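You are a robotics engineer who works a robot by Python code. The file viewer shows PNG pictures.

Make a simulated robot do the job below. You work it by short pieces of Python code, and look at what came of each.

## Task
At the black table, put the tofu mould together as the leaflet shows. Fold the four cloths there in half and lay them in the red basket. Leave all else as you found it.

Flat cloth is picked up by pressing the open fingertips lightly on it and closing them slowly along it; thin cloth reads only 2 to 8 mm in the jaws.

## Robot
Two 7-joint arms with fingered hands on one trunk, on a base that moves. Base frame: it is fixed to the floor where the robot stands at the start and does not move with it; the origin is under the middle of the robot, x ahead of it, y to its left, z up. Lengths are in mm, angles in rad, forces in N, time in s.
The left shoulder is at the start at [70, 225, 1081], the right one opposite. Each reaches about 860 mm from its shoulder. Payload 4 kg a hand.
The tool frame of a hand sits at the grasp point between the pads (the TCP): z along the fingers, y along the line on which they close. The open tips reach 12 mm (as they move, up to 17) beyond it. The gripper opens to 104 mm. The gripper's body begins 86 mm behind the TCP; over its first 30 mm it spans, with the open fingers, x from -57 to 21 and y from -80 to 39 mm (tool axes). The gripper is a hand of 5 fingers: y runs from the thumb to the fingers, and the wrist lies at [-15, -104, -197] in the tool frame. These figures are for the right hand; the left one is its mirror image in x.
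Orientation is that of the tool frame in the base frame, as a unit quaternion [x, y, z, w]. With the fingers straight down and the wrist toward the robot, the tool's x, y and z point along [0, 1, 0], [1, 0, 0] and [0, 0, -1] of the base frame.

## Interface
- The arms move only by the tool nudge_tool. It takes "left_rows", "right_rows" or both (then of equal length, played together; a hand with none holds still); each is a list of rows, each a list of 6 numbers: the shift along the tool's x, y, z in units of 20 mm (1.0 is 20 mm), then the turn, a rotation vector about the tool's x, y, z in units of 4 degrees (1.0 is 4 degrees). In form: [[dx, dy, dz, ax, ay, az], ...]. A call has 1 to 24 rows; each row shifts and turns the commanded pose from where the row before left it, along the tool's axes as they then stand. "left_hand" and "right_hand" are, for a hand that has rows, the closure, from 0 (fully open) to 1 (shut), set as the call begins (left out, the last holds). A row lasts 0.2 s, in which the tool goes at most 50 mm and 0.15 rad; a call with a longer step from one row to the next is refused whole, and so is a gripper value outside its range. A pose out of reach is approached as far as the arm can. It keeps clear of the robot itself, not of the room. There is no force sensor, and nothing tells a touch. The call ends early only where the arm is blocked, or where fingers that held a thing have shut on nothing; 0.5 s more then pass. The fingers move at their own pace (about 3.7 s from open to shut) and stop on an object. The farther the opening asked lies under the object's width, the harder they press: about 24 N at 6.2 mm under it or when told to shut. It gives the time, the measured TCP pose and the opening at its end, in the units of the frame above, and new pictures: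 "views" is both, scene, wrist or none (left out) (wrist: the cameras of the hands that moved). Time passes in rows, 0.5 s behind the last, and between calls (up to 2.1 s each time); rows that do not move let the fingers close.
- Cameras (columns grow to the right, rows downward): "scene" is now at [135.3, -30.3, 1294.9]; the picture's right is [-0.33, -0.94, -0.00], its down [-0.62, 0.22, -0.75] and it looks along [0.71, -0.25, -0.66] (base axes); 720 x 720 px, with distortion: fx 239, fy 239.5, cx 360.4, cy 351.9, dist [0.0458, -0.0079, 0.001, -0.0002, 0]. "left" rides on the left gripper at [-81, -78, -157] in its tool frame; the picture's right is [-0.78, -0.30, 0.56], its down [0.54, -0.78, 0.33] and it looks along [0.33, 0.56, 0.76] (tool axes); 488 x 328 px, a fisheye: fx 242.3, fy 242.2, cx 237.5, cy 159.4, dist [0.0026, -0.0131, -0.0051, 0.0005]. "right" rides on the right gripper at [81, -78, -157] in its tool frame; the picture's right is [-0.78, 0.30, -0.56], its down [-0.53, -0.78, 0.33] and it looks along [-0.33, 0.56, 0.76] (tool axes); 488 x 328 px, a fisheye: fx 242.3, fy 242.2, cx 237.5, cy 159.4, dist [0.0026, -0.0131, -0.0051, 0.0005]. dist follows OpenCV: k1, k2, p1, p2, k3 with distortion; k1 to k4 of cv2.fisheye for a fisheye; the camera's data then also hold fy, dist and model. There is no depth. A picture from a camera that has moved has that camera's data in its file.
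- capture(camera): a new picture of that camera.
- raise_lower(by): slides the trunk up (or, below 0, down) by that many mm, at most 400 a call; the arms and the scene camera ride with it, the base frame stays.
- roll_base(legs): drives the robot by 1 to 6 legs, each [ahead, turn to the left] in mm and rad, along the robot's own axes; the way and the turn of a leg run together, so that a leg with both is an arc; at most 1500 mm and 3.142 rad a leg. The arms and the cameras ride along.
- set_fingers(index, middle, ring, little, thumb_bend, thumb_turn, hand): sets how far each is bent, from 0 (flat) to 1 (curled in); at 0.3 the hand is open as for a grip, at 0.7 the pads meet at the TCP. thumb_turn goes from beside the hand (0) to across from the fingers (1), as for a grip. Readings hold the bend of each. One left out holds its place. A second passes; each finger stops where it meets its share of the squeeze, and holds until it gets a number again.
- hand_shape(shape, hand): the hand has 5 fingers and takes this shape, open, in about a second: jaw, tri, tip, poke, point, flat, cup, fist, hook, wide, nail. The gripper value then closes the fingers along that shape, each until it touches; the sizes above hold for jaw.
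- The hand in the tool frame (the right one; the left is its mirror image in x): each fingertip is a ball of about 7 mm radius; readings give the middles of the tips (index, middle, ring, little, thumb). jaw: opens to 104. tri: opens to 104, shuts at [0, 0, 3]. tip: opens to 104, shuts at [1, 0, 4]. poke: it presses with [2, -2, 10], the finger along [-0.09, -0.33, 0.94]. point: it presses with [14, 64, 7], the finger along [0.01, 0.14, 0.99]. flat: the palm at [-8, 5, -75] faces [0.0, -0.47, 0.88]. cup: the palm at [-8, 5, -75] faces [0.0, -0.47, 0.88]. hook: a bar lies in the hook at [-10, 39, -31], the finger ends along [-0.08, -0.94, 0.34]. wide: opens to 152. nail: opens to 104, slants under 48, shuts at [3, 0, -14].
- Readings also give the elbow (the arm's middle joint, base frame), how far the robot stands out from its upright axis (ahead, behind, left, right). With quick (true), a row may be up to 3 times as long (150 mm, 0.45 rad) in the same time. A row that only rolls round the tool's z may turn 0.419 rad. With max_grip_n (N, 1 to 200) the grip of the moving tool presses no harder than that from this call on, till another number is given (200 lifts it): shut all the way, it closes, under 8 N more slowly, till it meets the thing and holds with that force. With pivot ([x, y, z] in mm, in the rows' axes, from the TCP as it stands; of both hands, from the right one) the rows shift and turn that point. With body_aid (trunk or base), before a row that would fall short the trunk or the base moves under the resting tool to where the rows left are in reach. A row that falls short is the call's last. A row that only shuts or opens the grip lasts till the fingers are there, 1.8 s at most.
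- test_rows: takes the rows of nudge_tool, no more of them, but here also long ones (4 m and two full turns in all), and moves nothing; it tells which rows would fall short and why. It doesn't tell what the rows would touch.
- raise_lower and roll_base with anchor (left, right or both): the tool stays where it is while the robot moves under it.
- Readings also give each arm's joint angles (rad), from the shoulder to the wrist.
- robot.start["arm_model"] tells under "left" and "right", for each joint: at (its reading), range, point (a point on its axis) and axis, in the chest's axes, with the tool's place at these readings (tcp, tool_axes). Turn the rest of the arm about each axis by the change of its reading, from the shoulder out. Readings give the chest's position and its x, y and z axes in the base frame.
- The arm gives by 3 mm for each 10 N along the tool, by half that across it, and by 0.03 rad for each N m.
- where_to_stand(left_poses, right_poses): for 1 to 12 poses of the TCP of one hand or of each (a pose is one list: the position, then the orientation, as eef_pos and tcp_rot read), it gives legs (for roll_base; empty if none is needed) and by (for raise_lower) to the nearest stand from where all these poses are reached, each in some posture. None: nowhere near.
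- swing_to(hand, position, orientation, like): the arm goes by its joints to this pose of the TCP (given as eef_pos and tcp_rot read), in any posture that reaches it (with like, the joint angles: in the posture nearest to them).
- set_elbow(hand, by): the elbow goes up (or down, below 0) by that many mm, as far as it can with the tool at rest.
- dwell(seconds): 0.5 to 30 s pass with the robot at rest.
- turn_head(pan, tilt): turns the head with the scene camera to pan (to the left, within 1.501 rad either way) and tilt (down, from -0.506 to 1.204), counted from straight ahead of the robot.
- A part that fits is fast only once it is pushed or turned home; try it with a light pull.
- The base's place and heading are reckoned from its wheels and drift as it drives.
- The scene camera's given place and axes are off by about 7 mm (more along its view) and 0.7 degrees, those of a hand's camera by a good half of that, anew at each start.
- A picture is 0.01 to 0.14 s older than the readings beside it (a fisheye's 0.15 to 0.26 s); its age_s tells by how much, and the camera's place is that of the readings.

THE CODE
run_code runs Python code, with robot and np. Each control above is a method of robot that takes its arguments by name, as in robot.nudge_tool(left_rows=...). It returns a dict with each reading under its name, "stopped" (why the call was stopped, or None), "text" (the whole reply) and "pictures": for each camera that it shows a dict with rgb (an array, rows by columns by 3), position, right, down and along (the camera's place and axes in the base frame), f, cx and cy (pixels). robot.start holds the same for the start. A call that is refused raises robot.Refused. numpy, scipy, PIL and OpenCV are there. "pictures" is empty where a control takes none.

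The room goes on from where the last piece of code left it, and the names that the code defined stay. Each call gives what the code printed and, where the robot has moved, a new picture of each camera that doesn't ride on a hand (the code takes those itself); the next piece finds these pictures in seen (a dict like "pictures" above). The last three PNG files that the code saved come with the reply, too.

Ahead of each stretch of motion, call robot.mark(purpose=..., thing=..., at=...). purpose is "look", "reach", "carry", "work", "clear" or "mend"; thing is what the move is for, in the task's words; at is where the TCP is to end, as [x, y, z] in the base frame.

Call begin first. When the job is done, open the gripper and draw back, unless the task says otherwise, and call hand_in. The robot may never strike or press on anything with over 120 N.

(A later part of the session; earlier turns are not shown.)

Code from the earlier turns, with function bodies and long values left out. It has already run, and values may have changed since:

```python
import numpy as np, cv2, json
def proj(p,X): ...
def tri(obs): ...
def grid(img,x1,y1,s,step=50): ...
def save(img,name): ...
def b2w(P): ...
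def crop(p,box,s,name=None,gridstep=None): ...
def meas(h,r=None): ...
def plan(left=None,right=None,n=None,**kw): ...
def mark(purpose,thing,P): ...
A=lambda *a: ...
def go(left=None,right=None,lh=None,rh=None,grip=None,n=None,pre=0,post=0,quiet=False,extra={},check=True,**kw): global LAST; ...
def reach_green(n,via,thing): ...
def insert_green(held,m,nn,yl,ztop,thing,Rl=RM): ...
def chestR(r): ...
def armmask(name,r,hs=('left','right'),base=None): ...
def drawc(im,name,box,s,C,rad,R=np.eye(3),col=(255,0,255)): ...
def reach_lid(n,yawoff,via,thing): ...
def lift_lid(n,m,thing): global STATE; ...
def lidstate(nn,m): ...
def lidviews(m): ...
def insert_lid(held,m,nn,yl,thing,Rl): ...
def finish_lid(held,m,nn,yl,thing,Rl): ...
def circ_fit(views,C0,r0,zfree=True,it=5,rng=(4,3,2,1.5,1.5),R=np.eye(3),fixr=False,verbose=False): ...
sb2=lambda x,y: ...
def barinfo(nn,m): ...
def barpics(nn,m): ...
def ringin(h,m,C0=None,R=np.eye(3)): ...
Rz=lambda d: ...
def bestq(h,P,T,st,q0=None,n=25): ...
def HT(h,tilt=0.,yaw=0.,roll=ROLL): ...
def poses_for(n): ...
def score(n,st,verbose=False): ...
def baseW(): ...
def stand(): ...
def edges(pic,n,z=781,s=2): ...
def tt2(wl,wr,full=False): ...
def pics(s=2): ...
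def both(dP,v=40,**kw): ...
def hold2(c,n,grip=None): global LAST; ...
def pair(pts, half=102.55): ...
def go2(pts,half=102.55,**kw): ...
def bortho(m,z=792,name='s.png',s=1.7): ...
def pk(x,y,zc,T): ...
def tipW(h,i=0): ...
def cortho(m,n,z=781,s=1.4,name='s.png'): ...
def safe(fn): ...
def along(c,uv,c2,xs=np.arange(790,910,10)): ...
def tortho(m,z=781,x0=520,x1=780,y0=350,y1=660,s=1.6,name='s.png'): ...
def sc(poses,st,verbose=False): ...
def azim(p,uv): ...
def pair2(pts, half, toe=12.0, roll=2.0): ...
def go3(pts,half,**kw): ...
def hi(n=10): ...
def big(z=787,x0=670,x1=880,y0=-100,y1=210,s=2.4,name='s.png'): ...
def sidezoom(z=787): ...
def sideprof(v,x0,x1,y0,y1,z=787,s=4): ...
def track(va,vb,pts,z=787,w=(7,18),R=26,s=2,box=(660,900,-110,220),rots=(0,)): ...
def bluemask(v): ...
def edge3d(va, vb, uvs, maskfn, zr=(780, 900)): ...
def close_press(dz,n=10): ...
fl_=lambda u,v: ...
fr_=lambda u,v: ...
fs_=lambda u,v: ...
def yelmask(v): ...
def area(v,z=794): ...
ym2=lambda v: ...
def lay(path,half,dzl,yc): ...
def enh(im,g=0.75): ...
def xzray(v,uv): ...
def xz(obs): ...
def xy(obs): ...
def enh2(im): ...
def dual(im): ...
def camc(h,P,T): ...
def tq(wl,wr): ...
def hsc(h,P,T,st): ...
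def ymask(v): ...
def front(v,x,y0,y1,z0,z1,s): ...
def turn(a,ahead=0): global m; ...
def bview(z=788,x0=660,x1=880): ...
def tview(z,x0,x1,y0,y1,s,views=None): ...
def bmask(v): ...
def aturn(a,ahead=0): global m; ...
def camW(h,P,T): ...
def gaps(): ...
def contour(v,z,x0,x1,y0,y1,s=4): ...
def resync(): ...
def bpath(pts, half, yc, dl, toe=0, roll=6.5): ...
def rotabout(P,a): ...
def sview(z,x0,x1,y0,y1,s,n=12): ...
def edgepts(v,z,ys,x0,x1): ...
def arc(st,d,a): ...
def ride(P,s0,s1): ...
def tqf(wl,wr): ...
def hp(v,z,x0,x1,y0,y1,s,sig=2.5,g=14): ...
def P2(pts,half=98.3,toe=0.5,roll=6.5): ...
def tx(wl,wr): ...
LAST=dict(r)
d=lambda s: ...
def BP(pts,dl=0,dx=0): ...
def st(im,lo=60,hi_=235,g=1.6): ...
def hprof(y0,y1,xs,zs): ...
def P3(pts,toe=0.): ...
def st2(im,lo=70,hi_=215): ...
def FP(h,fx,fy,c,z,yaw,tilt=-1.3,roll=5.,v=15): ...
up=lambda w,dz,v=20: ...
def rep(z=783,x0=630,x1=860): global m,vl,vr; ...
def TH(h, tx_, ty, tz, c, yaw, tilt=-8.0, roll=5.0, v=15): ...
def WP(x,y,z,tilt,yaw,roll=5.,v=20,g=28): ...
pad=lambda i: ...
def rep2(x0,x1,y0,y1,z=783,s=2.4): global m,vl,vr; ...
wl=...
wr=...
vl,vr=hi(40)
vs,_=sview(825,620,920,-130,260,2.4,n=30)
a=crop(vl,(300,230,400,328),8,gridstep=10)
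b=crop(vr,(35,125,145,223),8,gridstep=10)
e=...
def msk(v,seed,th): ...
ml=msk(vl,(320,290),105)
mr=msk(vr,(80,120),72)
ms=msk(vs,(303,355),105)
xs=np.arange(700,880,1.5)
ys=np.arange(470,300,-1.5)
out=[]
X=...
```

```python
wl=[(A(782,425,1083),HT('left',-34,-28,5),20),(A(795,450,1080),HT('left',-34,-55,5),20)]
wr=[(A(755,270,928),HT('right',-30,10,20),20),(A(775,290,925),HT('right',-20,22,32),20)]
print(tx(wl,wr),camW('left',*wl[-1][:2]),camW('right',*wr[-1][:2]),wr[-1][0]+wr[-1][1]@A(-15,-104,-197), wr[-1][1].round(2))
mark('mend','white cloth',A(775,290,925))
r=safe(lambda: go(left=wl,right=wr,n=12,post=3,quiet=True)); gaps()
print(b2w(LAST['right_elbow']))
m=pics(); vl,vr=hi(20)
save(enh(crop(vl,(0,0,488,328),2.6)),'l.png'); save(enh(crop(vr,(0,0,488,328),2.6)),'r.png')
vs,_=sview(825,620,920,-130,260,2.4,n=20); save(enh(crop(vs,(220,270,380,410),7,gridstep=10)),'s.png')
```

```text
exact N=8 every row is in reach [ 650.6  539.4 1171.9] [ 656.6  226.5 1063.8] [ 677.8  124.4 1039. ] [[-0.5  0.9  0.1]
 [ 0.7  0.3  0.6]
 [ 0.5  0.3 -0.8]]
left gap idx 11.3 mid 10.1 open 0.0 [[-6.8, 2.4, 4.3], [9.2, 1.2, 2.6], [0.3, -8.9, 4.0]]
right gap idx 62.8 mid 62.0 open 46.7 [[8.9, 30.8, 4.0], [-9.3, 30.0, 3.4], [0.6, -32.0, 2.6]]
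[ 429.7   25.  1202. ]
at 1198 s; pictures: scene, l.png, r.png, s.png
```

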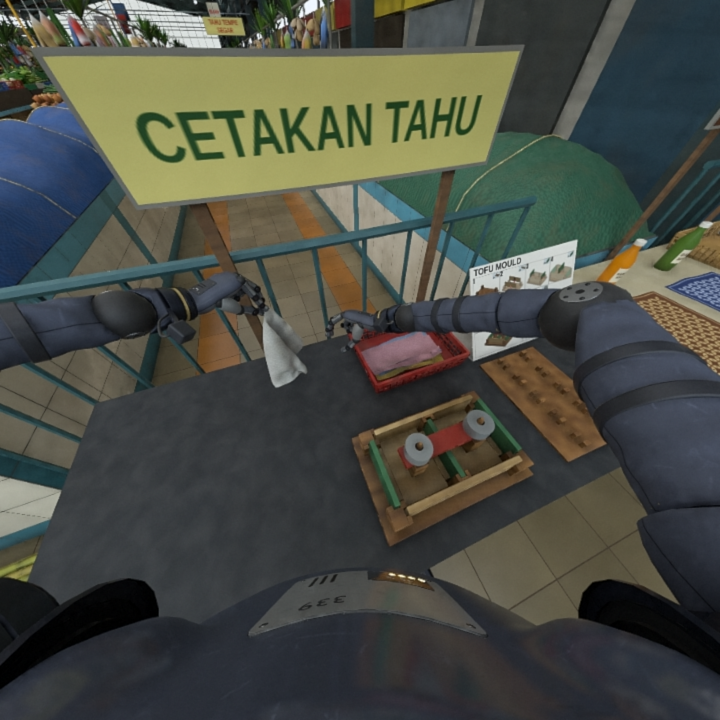

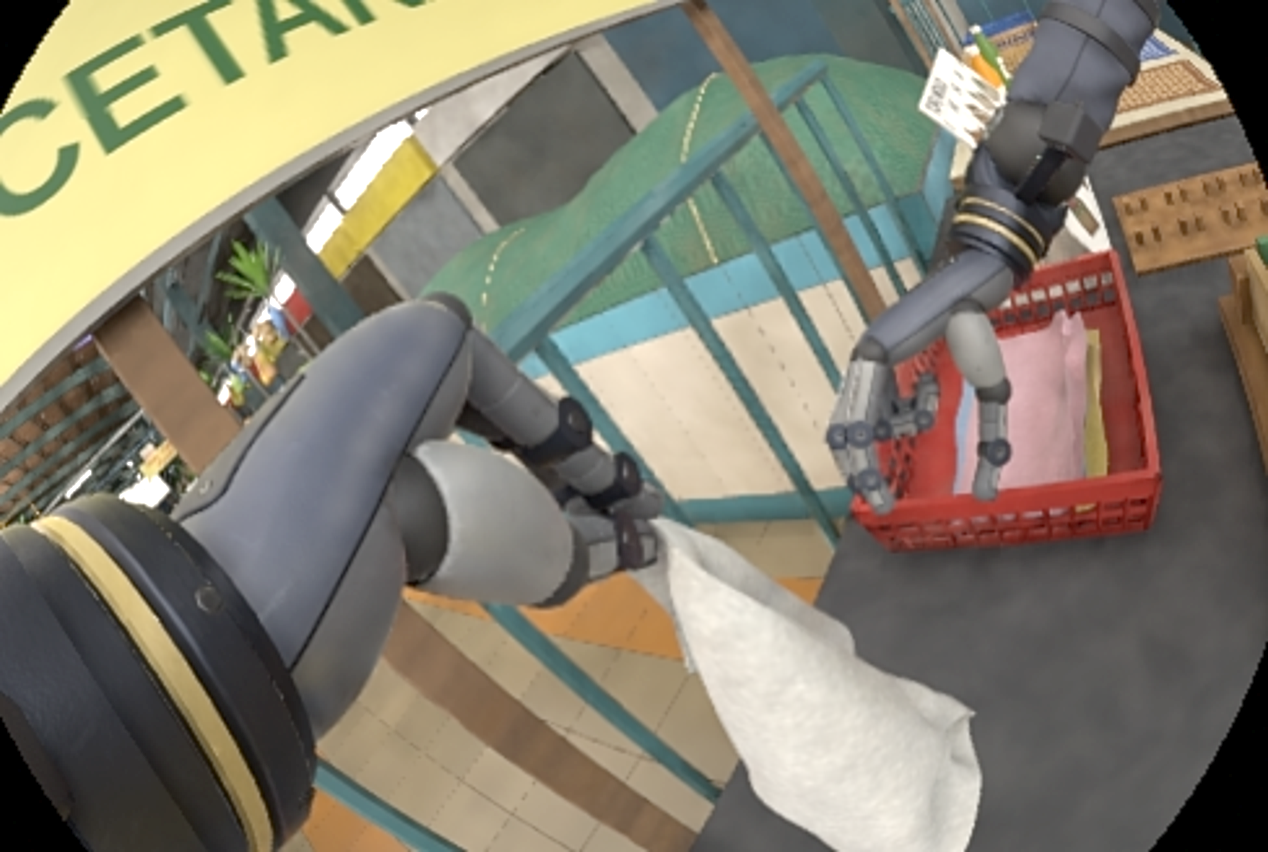

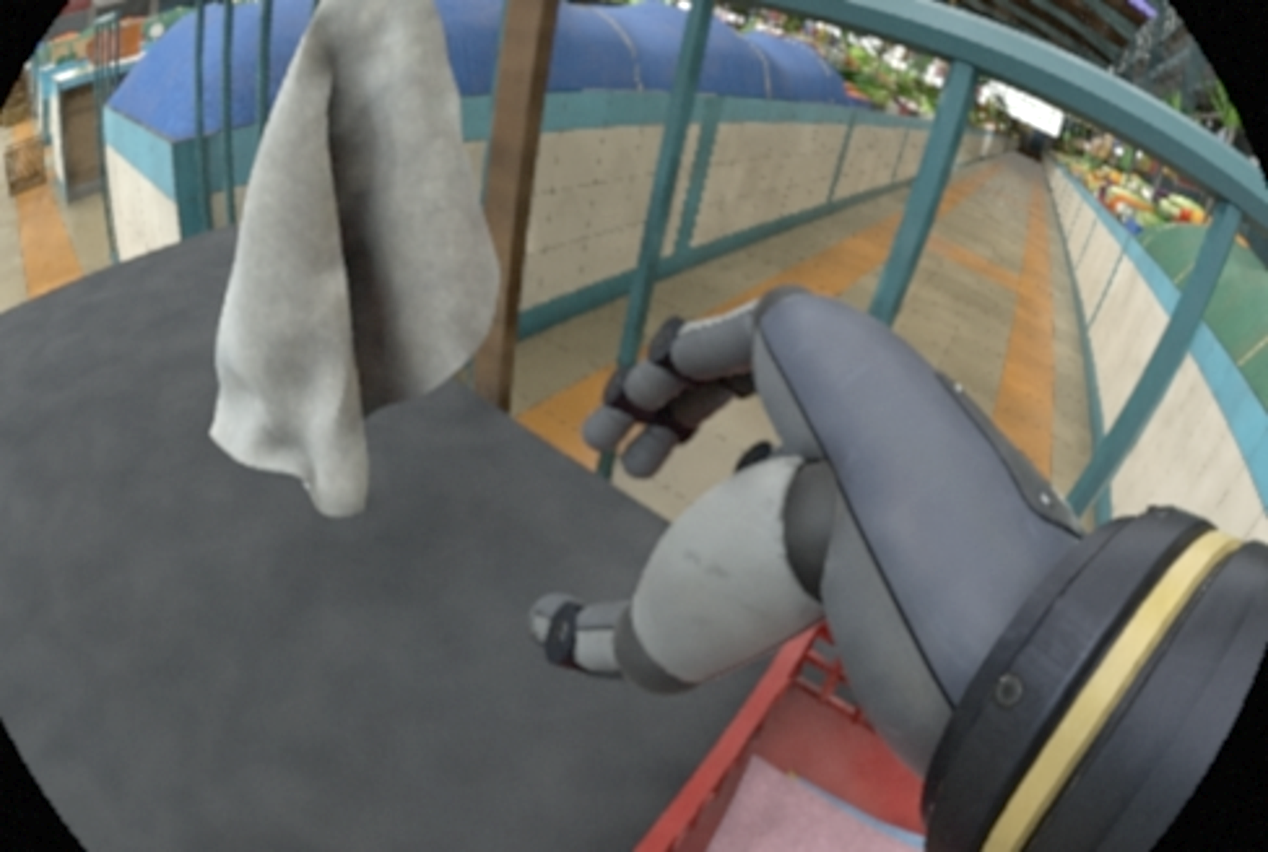

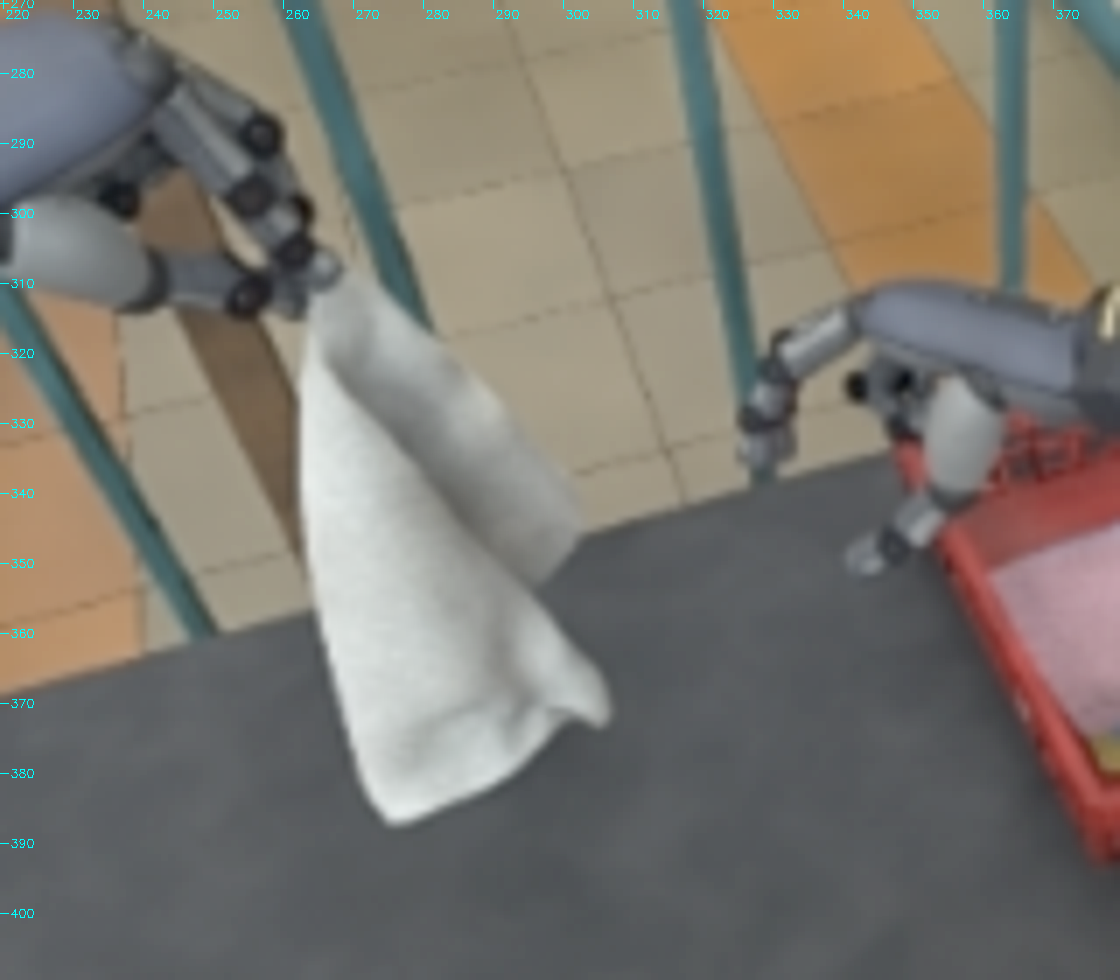

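```python
vl,vr=hi(40); vs,_=sview(825,620,920,-130,260,2.4,n=30)
a=crop(vl,(310,235,400,325),8,gridstep=10); b=crop(vr,(70,115,160,205),8,gridstep=10)
save(enh(np.hstack([a,b])),'l.png')
save(enh(crop(vs,(265,335,320,395),14,gridstep=10)),'s.png')
for k,obs in {'tip':[(vl,(374.5,274)),(vr,(131,198.3)),(vs,(305.7,372.5))],'kinkA':[(vl,(372,277)),(vr,(118,186)),(vs,(300,370.5))],'low':[(vr,(81,167)),(vs,(275.5,387))],'lobe2':[(vl,(327,243)),(vr,(192,105)),(vs,(302.3,344))]}.items():
    X,e=tri([(v,np.array(u,float)) for v,u in obs]); print(k,X.round(1),e)
print(meas('left')[0])
```

```text
tip [744.2 398.5 862.1] [array([-2.2, -0.1]), array([-2.2,  0.9]), array([0.5, 0.1])]
kinkA [740.2 411.  878.9] [array([-1.5,  0. ]), array([-0.3, -2.3]), array([1., 1.])]
low [724.9 487.3 864.1] [array([ 0.4, -1. ]), array([0.3, 0.4])]
lobe2 [800.5 386.2 941. ] [array([-6.3, -8.4]), array([-17.9,  18.9]), array([-1.6, -4.4])]
[ 795.6  450.4 1080.3]
at 1198 s; pictures: l.png, s.png
```

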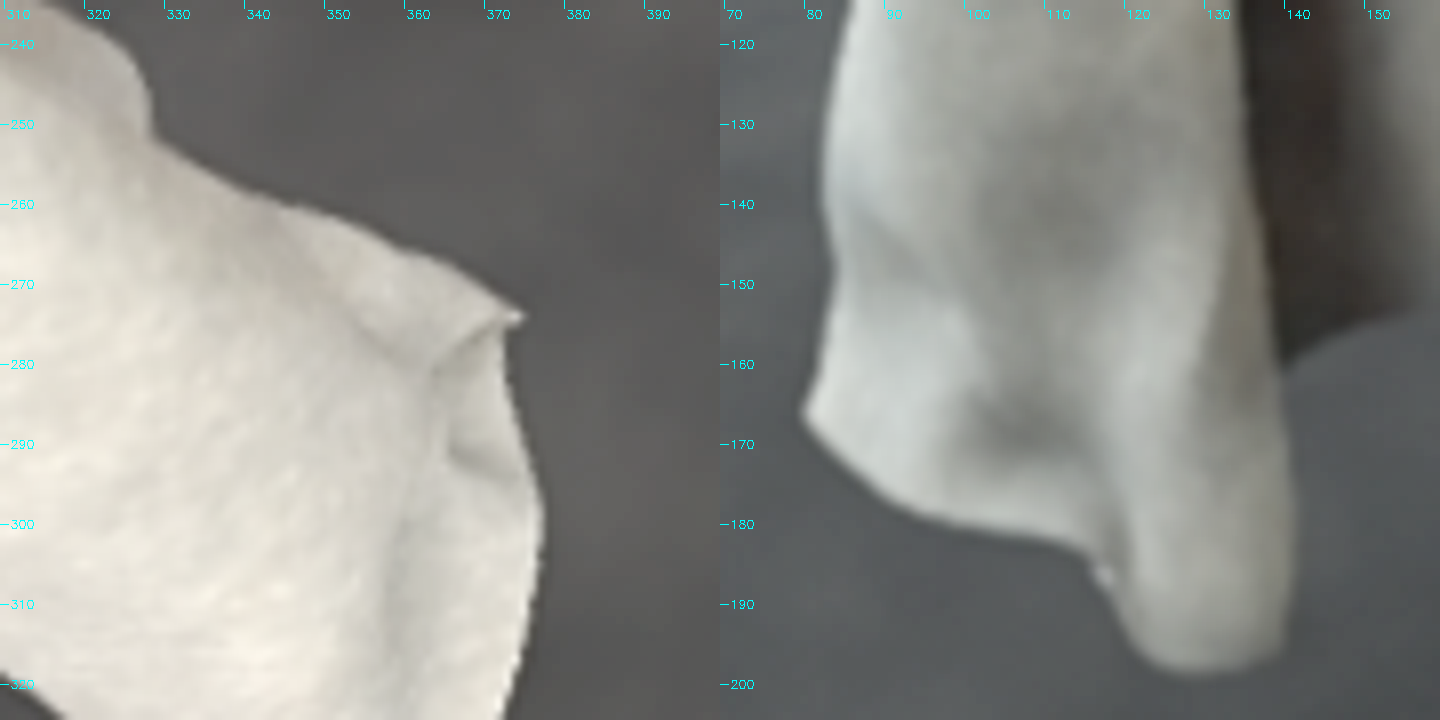

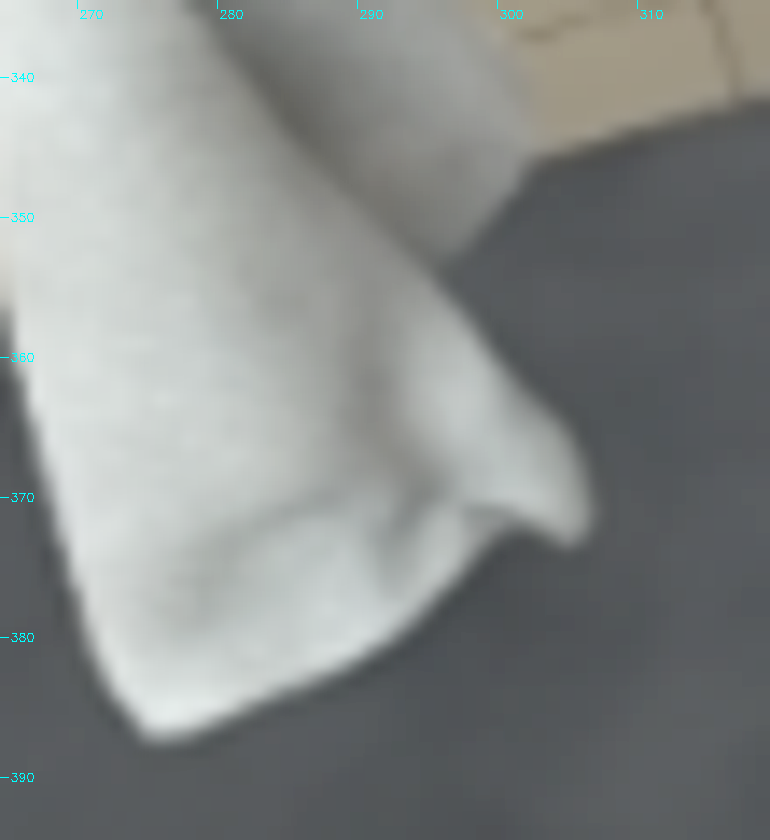

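```python
Tg=HT('right',-8,-5,66); print(Tg.round(2))
G=A(750,417,924)
wl=[(A(795,450,1120),HT('left',-34,-55,5),8)]
wr=[(A(762,322,935),HT('right',-14,8,50),20),(G-Tg[:,2]*52,Tg,20)]
print(tx(wl,wr)); print(tx(wl,wr+[(G,Tg,15)]))
print('wrist',wr[-1][0]+Tg@A(-15,-104,-197),'cam',camW('right',*wr[-1][:2]))
```

```text
[[-0.1  1.   0.1]
 [ 0.4 -0.1  0.9]
 [ 0.9  0.1 -0.4]]
exact N=7 every row is in reach
exact N=10 every row is in reach
wrist [614.9 194.4 996.2] cam [ 637.2  268.3 1070.6]
at 1198 s; pictures: scene
```

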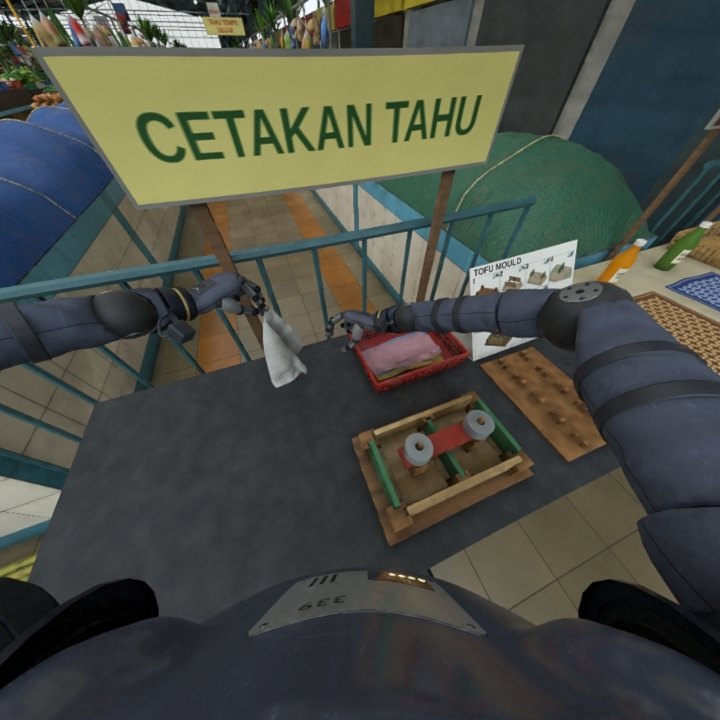

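```python
mark('reach','white cloth',G)
r=safe(lambda: go(left=wl,right=wr,n=9,post=2,quiet=True)); gaps()
print(b2w(LAST['right_elbow']),np.round(LAST['right_joint angles'],2),meas('right')[0])
m=pics(); vl,vr=hi(30); vs,_=sview(825,620,920,-130,260,2.4,n=30)
save(enh(crop(vl,(300,190,460,328),6,gridstep=10)),'l.png'); save(enh(crop(vr,(90,40,290,290),4.5,gridstep=10)),'r.png')
save(enh(crop(vs,(250,300,360,400),9,gridstep=10)),'s.png')
for v in (vl,vr,vs): print(proj(v,A(744,398,902)).round(1),proj(v,G).round(1))
```

```text
left gap idx 11.3 mid 10.1 open 0.0 [[-6.8, 2.4, 4.3], [9.2, 1.2, 2.6], [0.3, -8.9, 4.0]]
right gap idx 62.8 mid 62.0 open 46.7 [[8.9, 30.8, 4.0], [-9.3, 30.0, 3.4], [0.6, -32.0, 2.6]]
[ 381.3   10.7 1092. ] [ 1.1  0.4 -1.6  1.4  0.7  0.1  1.7] [742.5 369.4 944.4]
[[372.5 275. ]] [[361.4 280.4]]
[[225.8 228.9]] [[200.6 210.6]]
[[303.7 364.1]] [[294.7 359.7]]
at 1200 s; pictures: scene, l.png, r.png, s.png
```

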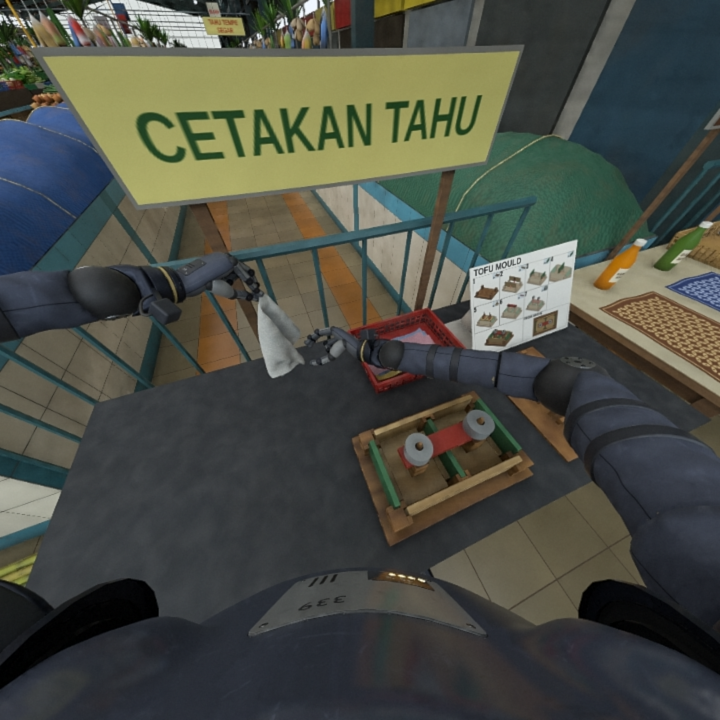

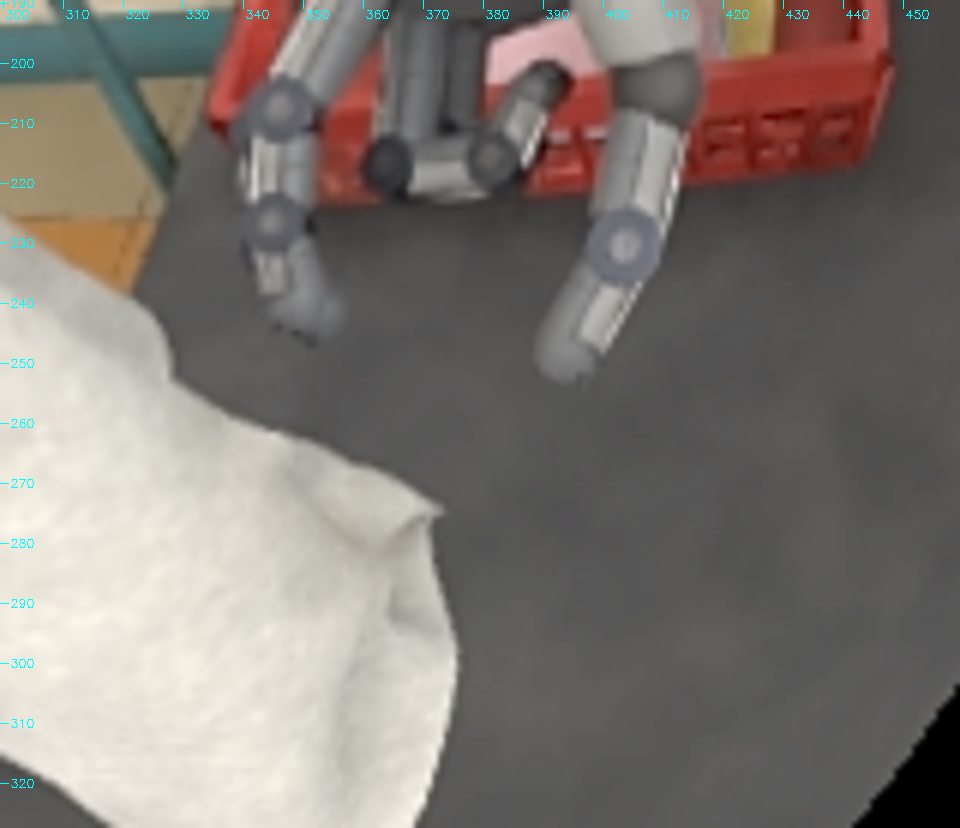

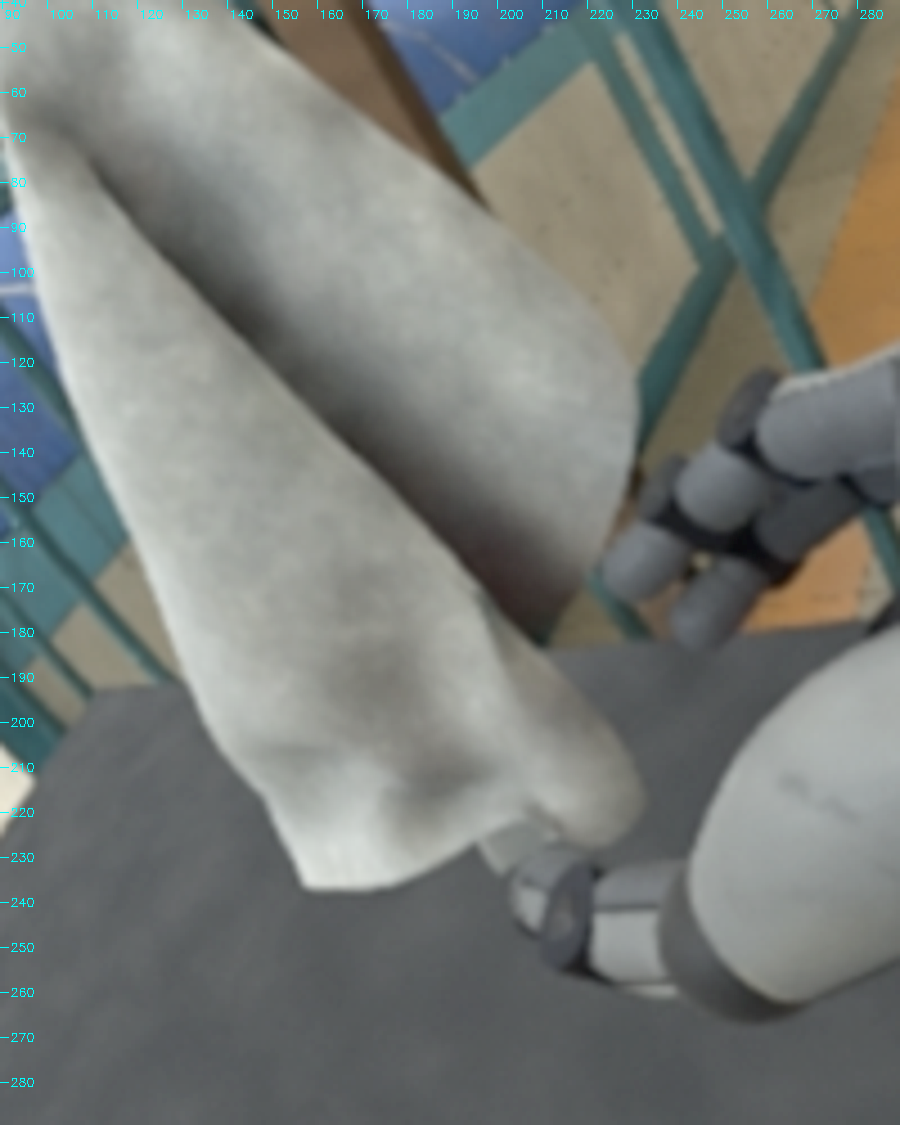

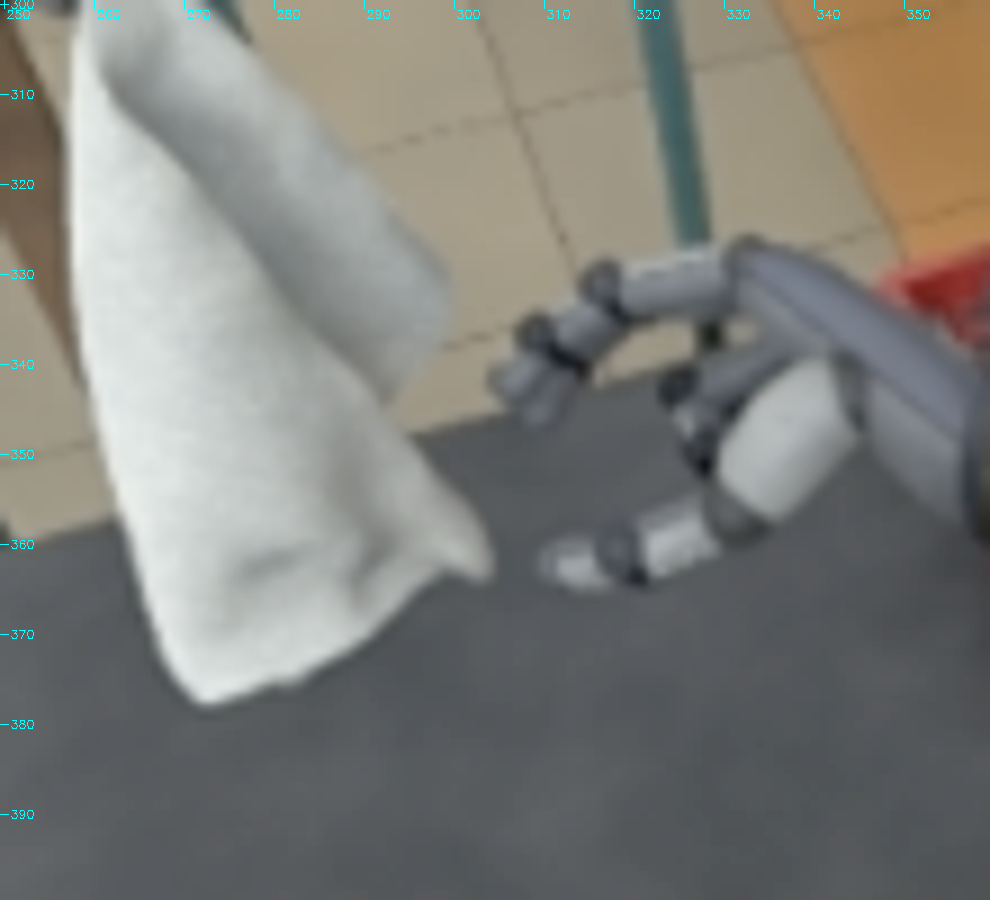

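```python
G=A(753,420,927)
mark('reach','white cloth',G)
r=safe(lambda: go(right=[(G,Tg,14)],n=5,quiet=True))
m=pics(); vl,vr=hi(10)
a=enh(crop(vl,(300,190,460,328),4)); b=enh(crop(vr,(140,130,300,268),4))
r=safe(lambda: go(right=[(G,Tg,14)],rh=1.0,n=11,quiet=True)); gaps()
m=pics(); vl,vr=hi(10)
c=enh(crop(vl,(300,190,460,328),4)); d=enh(crop(vr,(140,130,300,268),4))
save(np.vstack([np.hstack([a,b]),np.hstack([c,d])]),'l.png')
vs,_=sview(825,620,920,-130,260,2.4,n=20); save(enh(crop(vs,(250,300,360,400),8)),'s.png'); save(enh(crop(vr,(0,0,488,328),2)),'r.png')
```

```text
left gap idx 11.3 mid 10.1 open 0.0 [[-6.8, 2.4, 4.3], [9.2, 1.2, 2.6], [0.3, -8.9, 4.0]]
right gap idx 13.5 mid 14.0 open 0.0 [[9.3, 6.2, 5.2], [-7.5, 6.7, 6.4], [1.0, -7.3, 5.2]]
at 1209 s; pictures: scene, l.png, s.png, r.png
```

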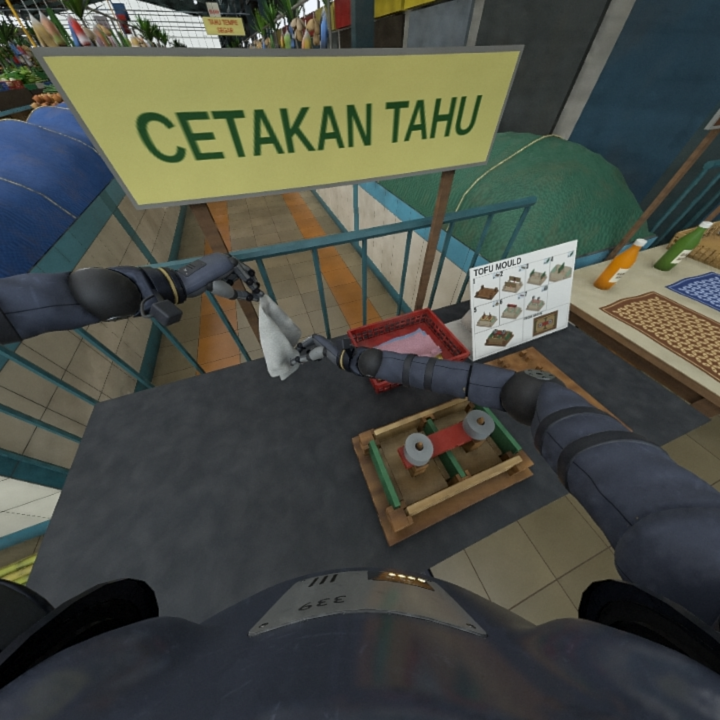

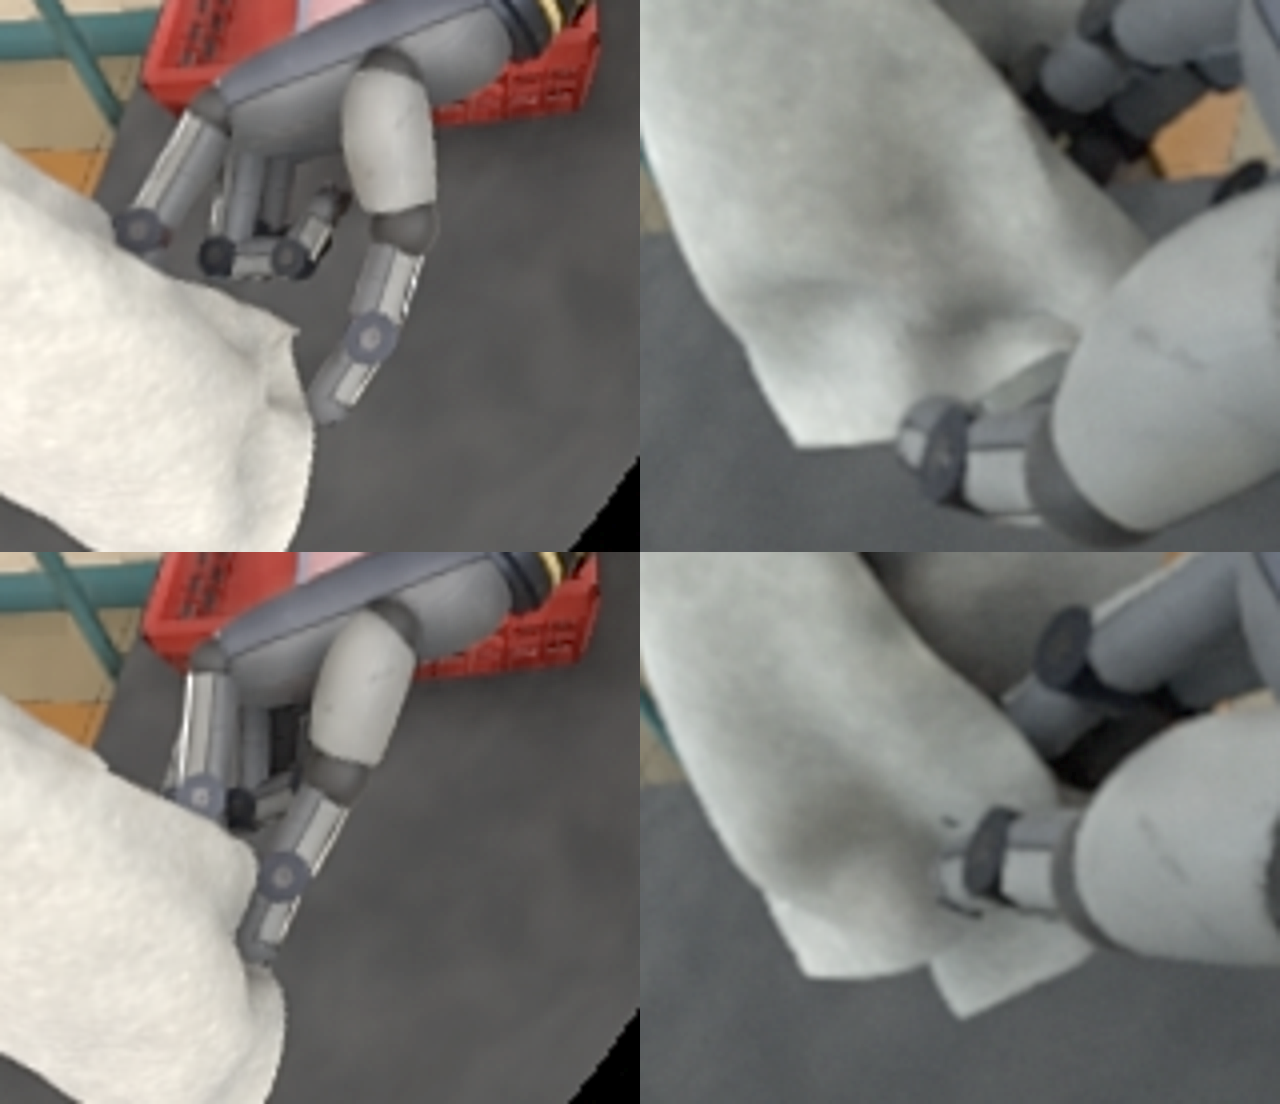

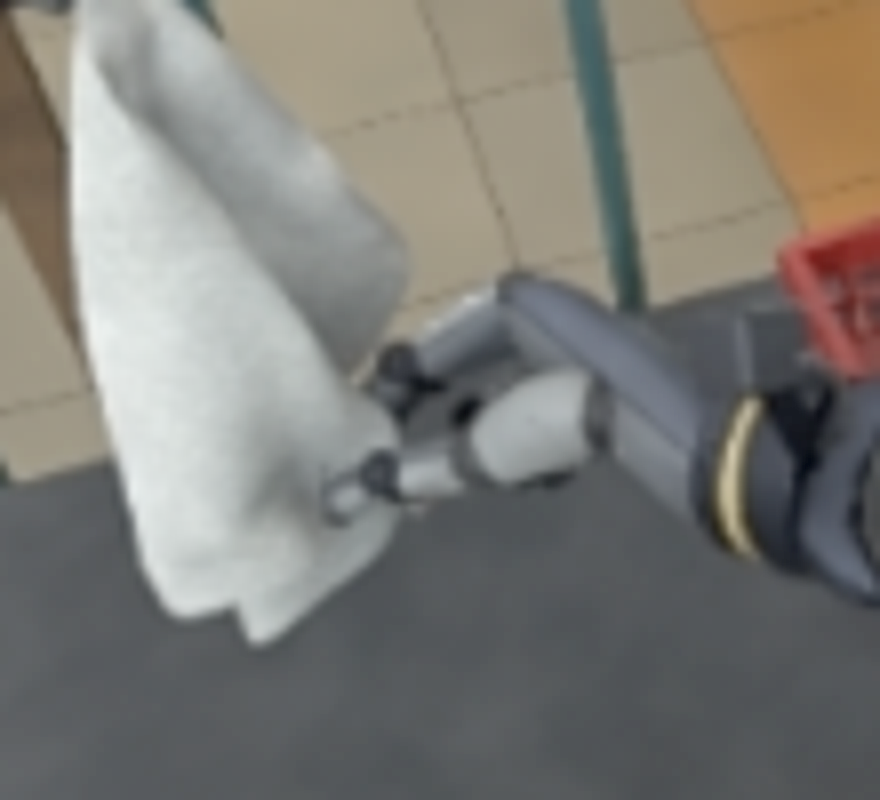

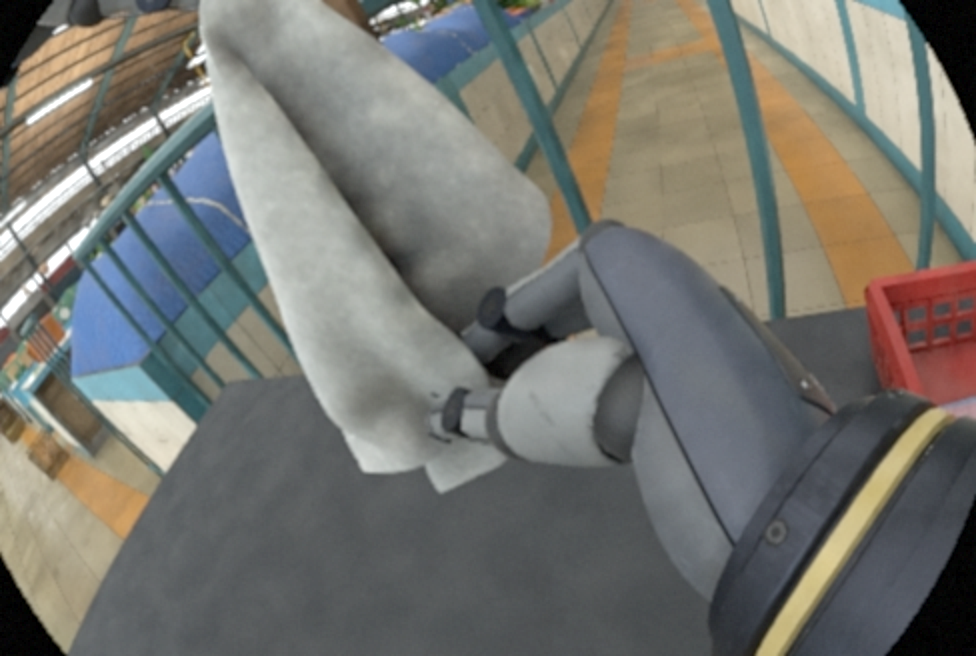

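```python
wl=[(A(785,482,1098),HT('left',-34,-42,5),25),(A(772,515,1055),HT('left',-34,-26,5),25),(A(760,535,1015),HT('left',-34,-13,5),25),(A(752,539,990),HT('left',-34,-7,6),20)]
wr=[(A(748,390,932),HT('right',-14,-5,52),25),(A(742,362,945),HT('right',-22,-5,35),25),(A(736,345,968),HT('right',-29,-5,18),25),(A(731,341,990),HT('right',-34,-5,6),20)]
print([round(float(np.linalg.norm(a[0]-b[0]))) for a,b in zip(wl,wr)],[round(float(np.linalg.norm(camW('left',*a[:2])-camW('right',*b[:2])))) for a,b in zip(wl,wr)])
hs,ps,rows,N=plan(left=wl,right=wr,n=14); print([round(float(np.linalg.norm(a[0]-b[0]))) for a,b in zip(ps['left'],ps['right'])])
t=robot.test_rows(**{h+'_rows':rows[h] for h in hs})['text'].split('\n')[0]; print(t)
```

```text
[193, 191, 197, 199] [243, 186, 121, 76]
[197, 194, 192, 190, 189, 188, 189, 190, 190, 193, 195, 196, 198, 199]
every row is in reach
at 1209 s; pictures: scene
```

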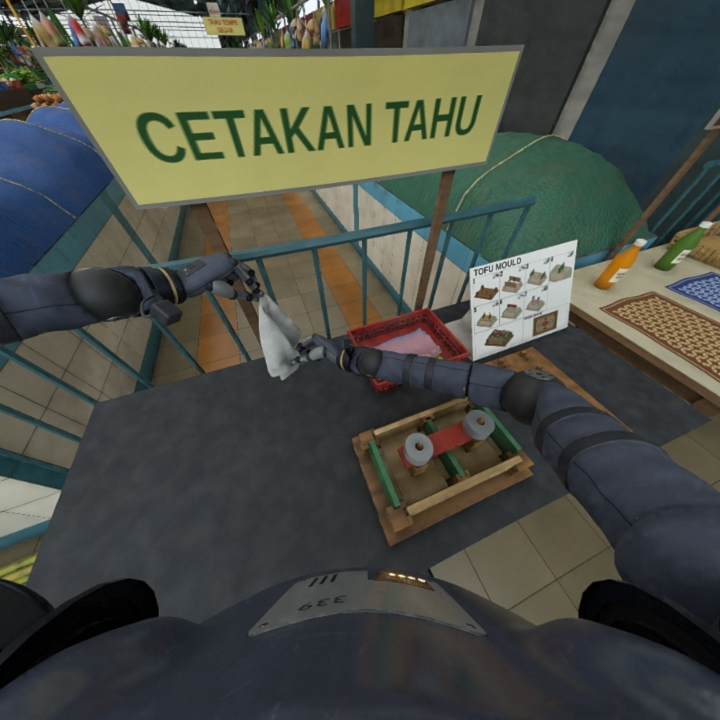

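```python
mark('carry','white cloth',A(741,440,990))
r=safe(lambda: go(left=wl,right=wr,n=14,post=2,quiet=True)); gaps()
print(b2w(LAST['right_elbow']),np.round(LAST['right_joint angles'],2),meas('left')[0],meas('right')[0])
m=pics(); vl,vr=hi(14)
save(enh(crop(vl,(0,0,488,328),2.6)),'l.png'); save(enh(crop(vr,(0,0,488,328),2.6)),'r.png')
vs,_=sview(825,620,920,-130,260,2.4)
save(np.hstack([front(v,755,280,590,780,1030,1.7) for v in (vl,vr,vs)]),'s.png')
```

```text
left gap idx 10.6 mid 10.4 open 0.0 [[-8.1, 1.4, 3.9], [9.2, 1.2, 2.6], [-1.0, -9.2, 4.4]]
right gap idx 11.7 mid 11.7 open 0.0 [[13.0, 4.0, 4.3], [-7.8, 4.0, 5.0], [0.6, -7.7, 4.5]]
[ 390.6   47.6 1062. ] [ 1.   0.3 -1.4  1.9 -0.1 -1.2  1.4] [753.1 536.7 988.2] [729.9 341.3 989.6]
at 1213 s; pictures: scene, l.png, r.png, s.png
```

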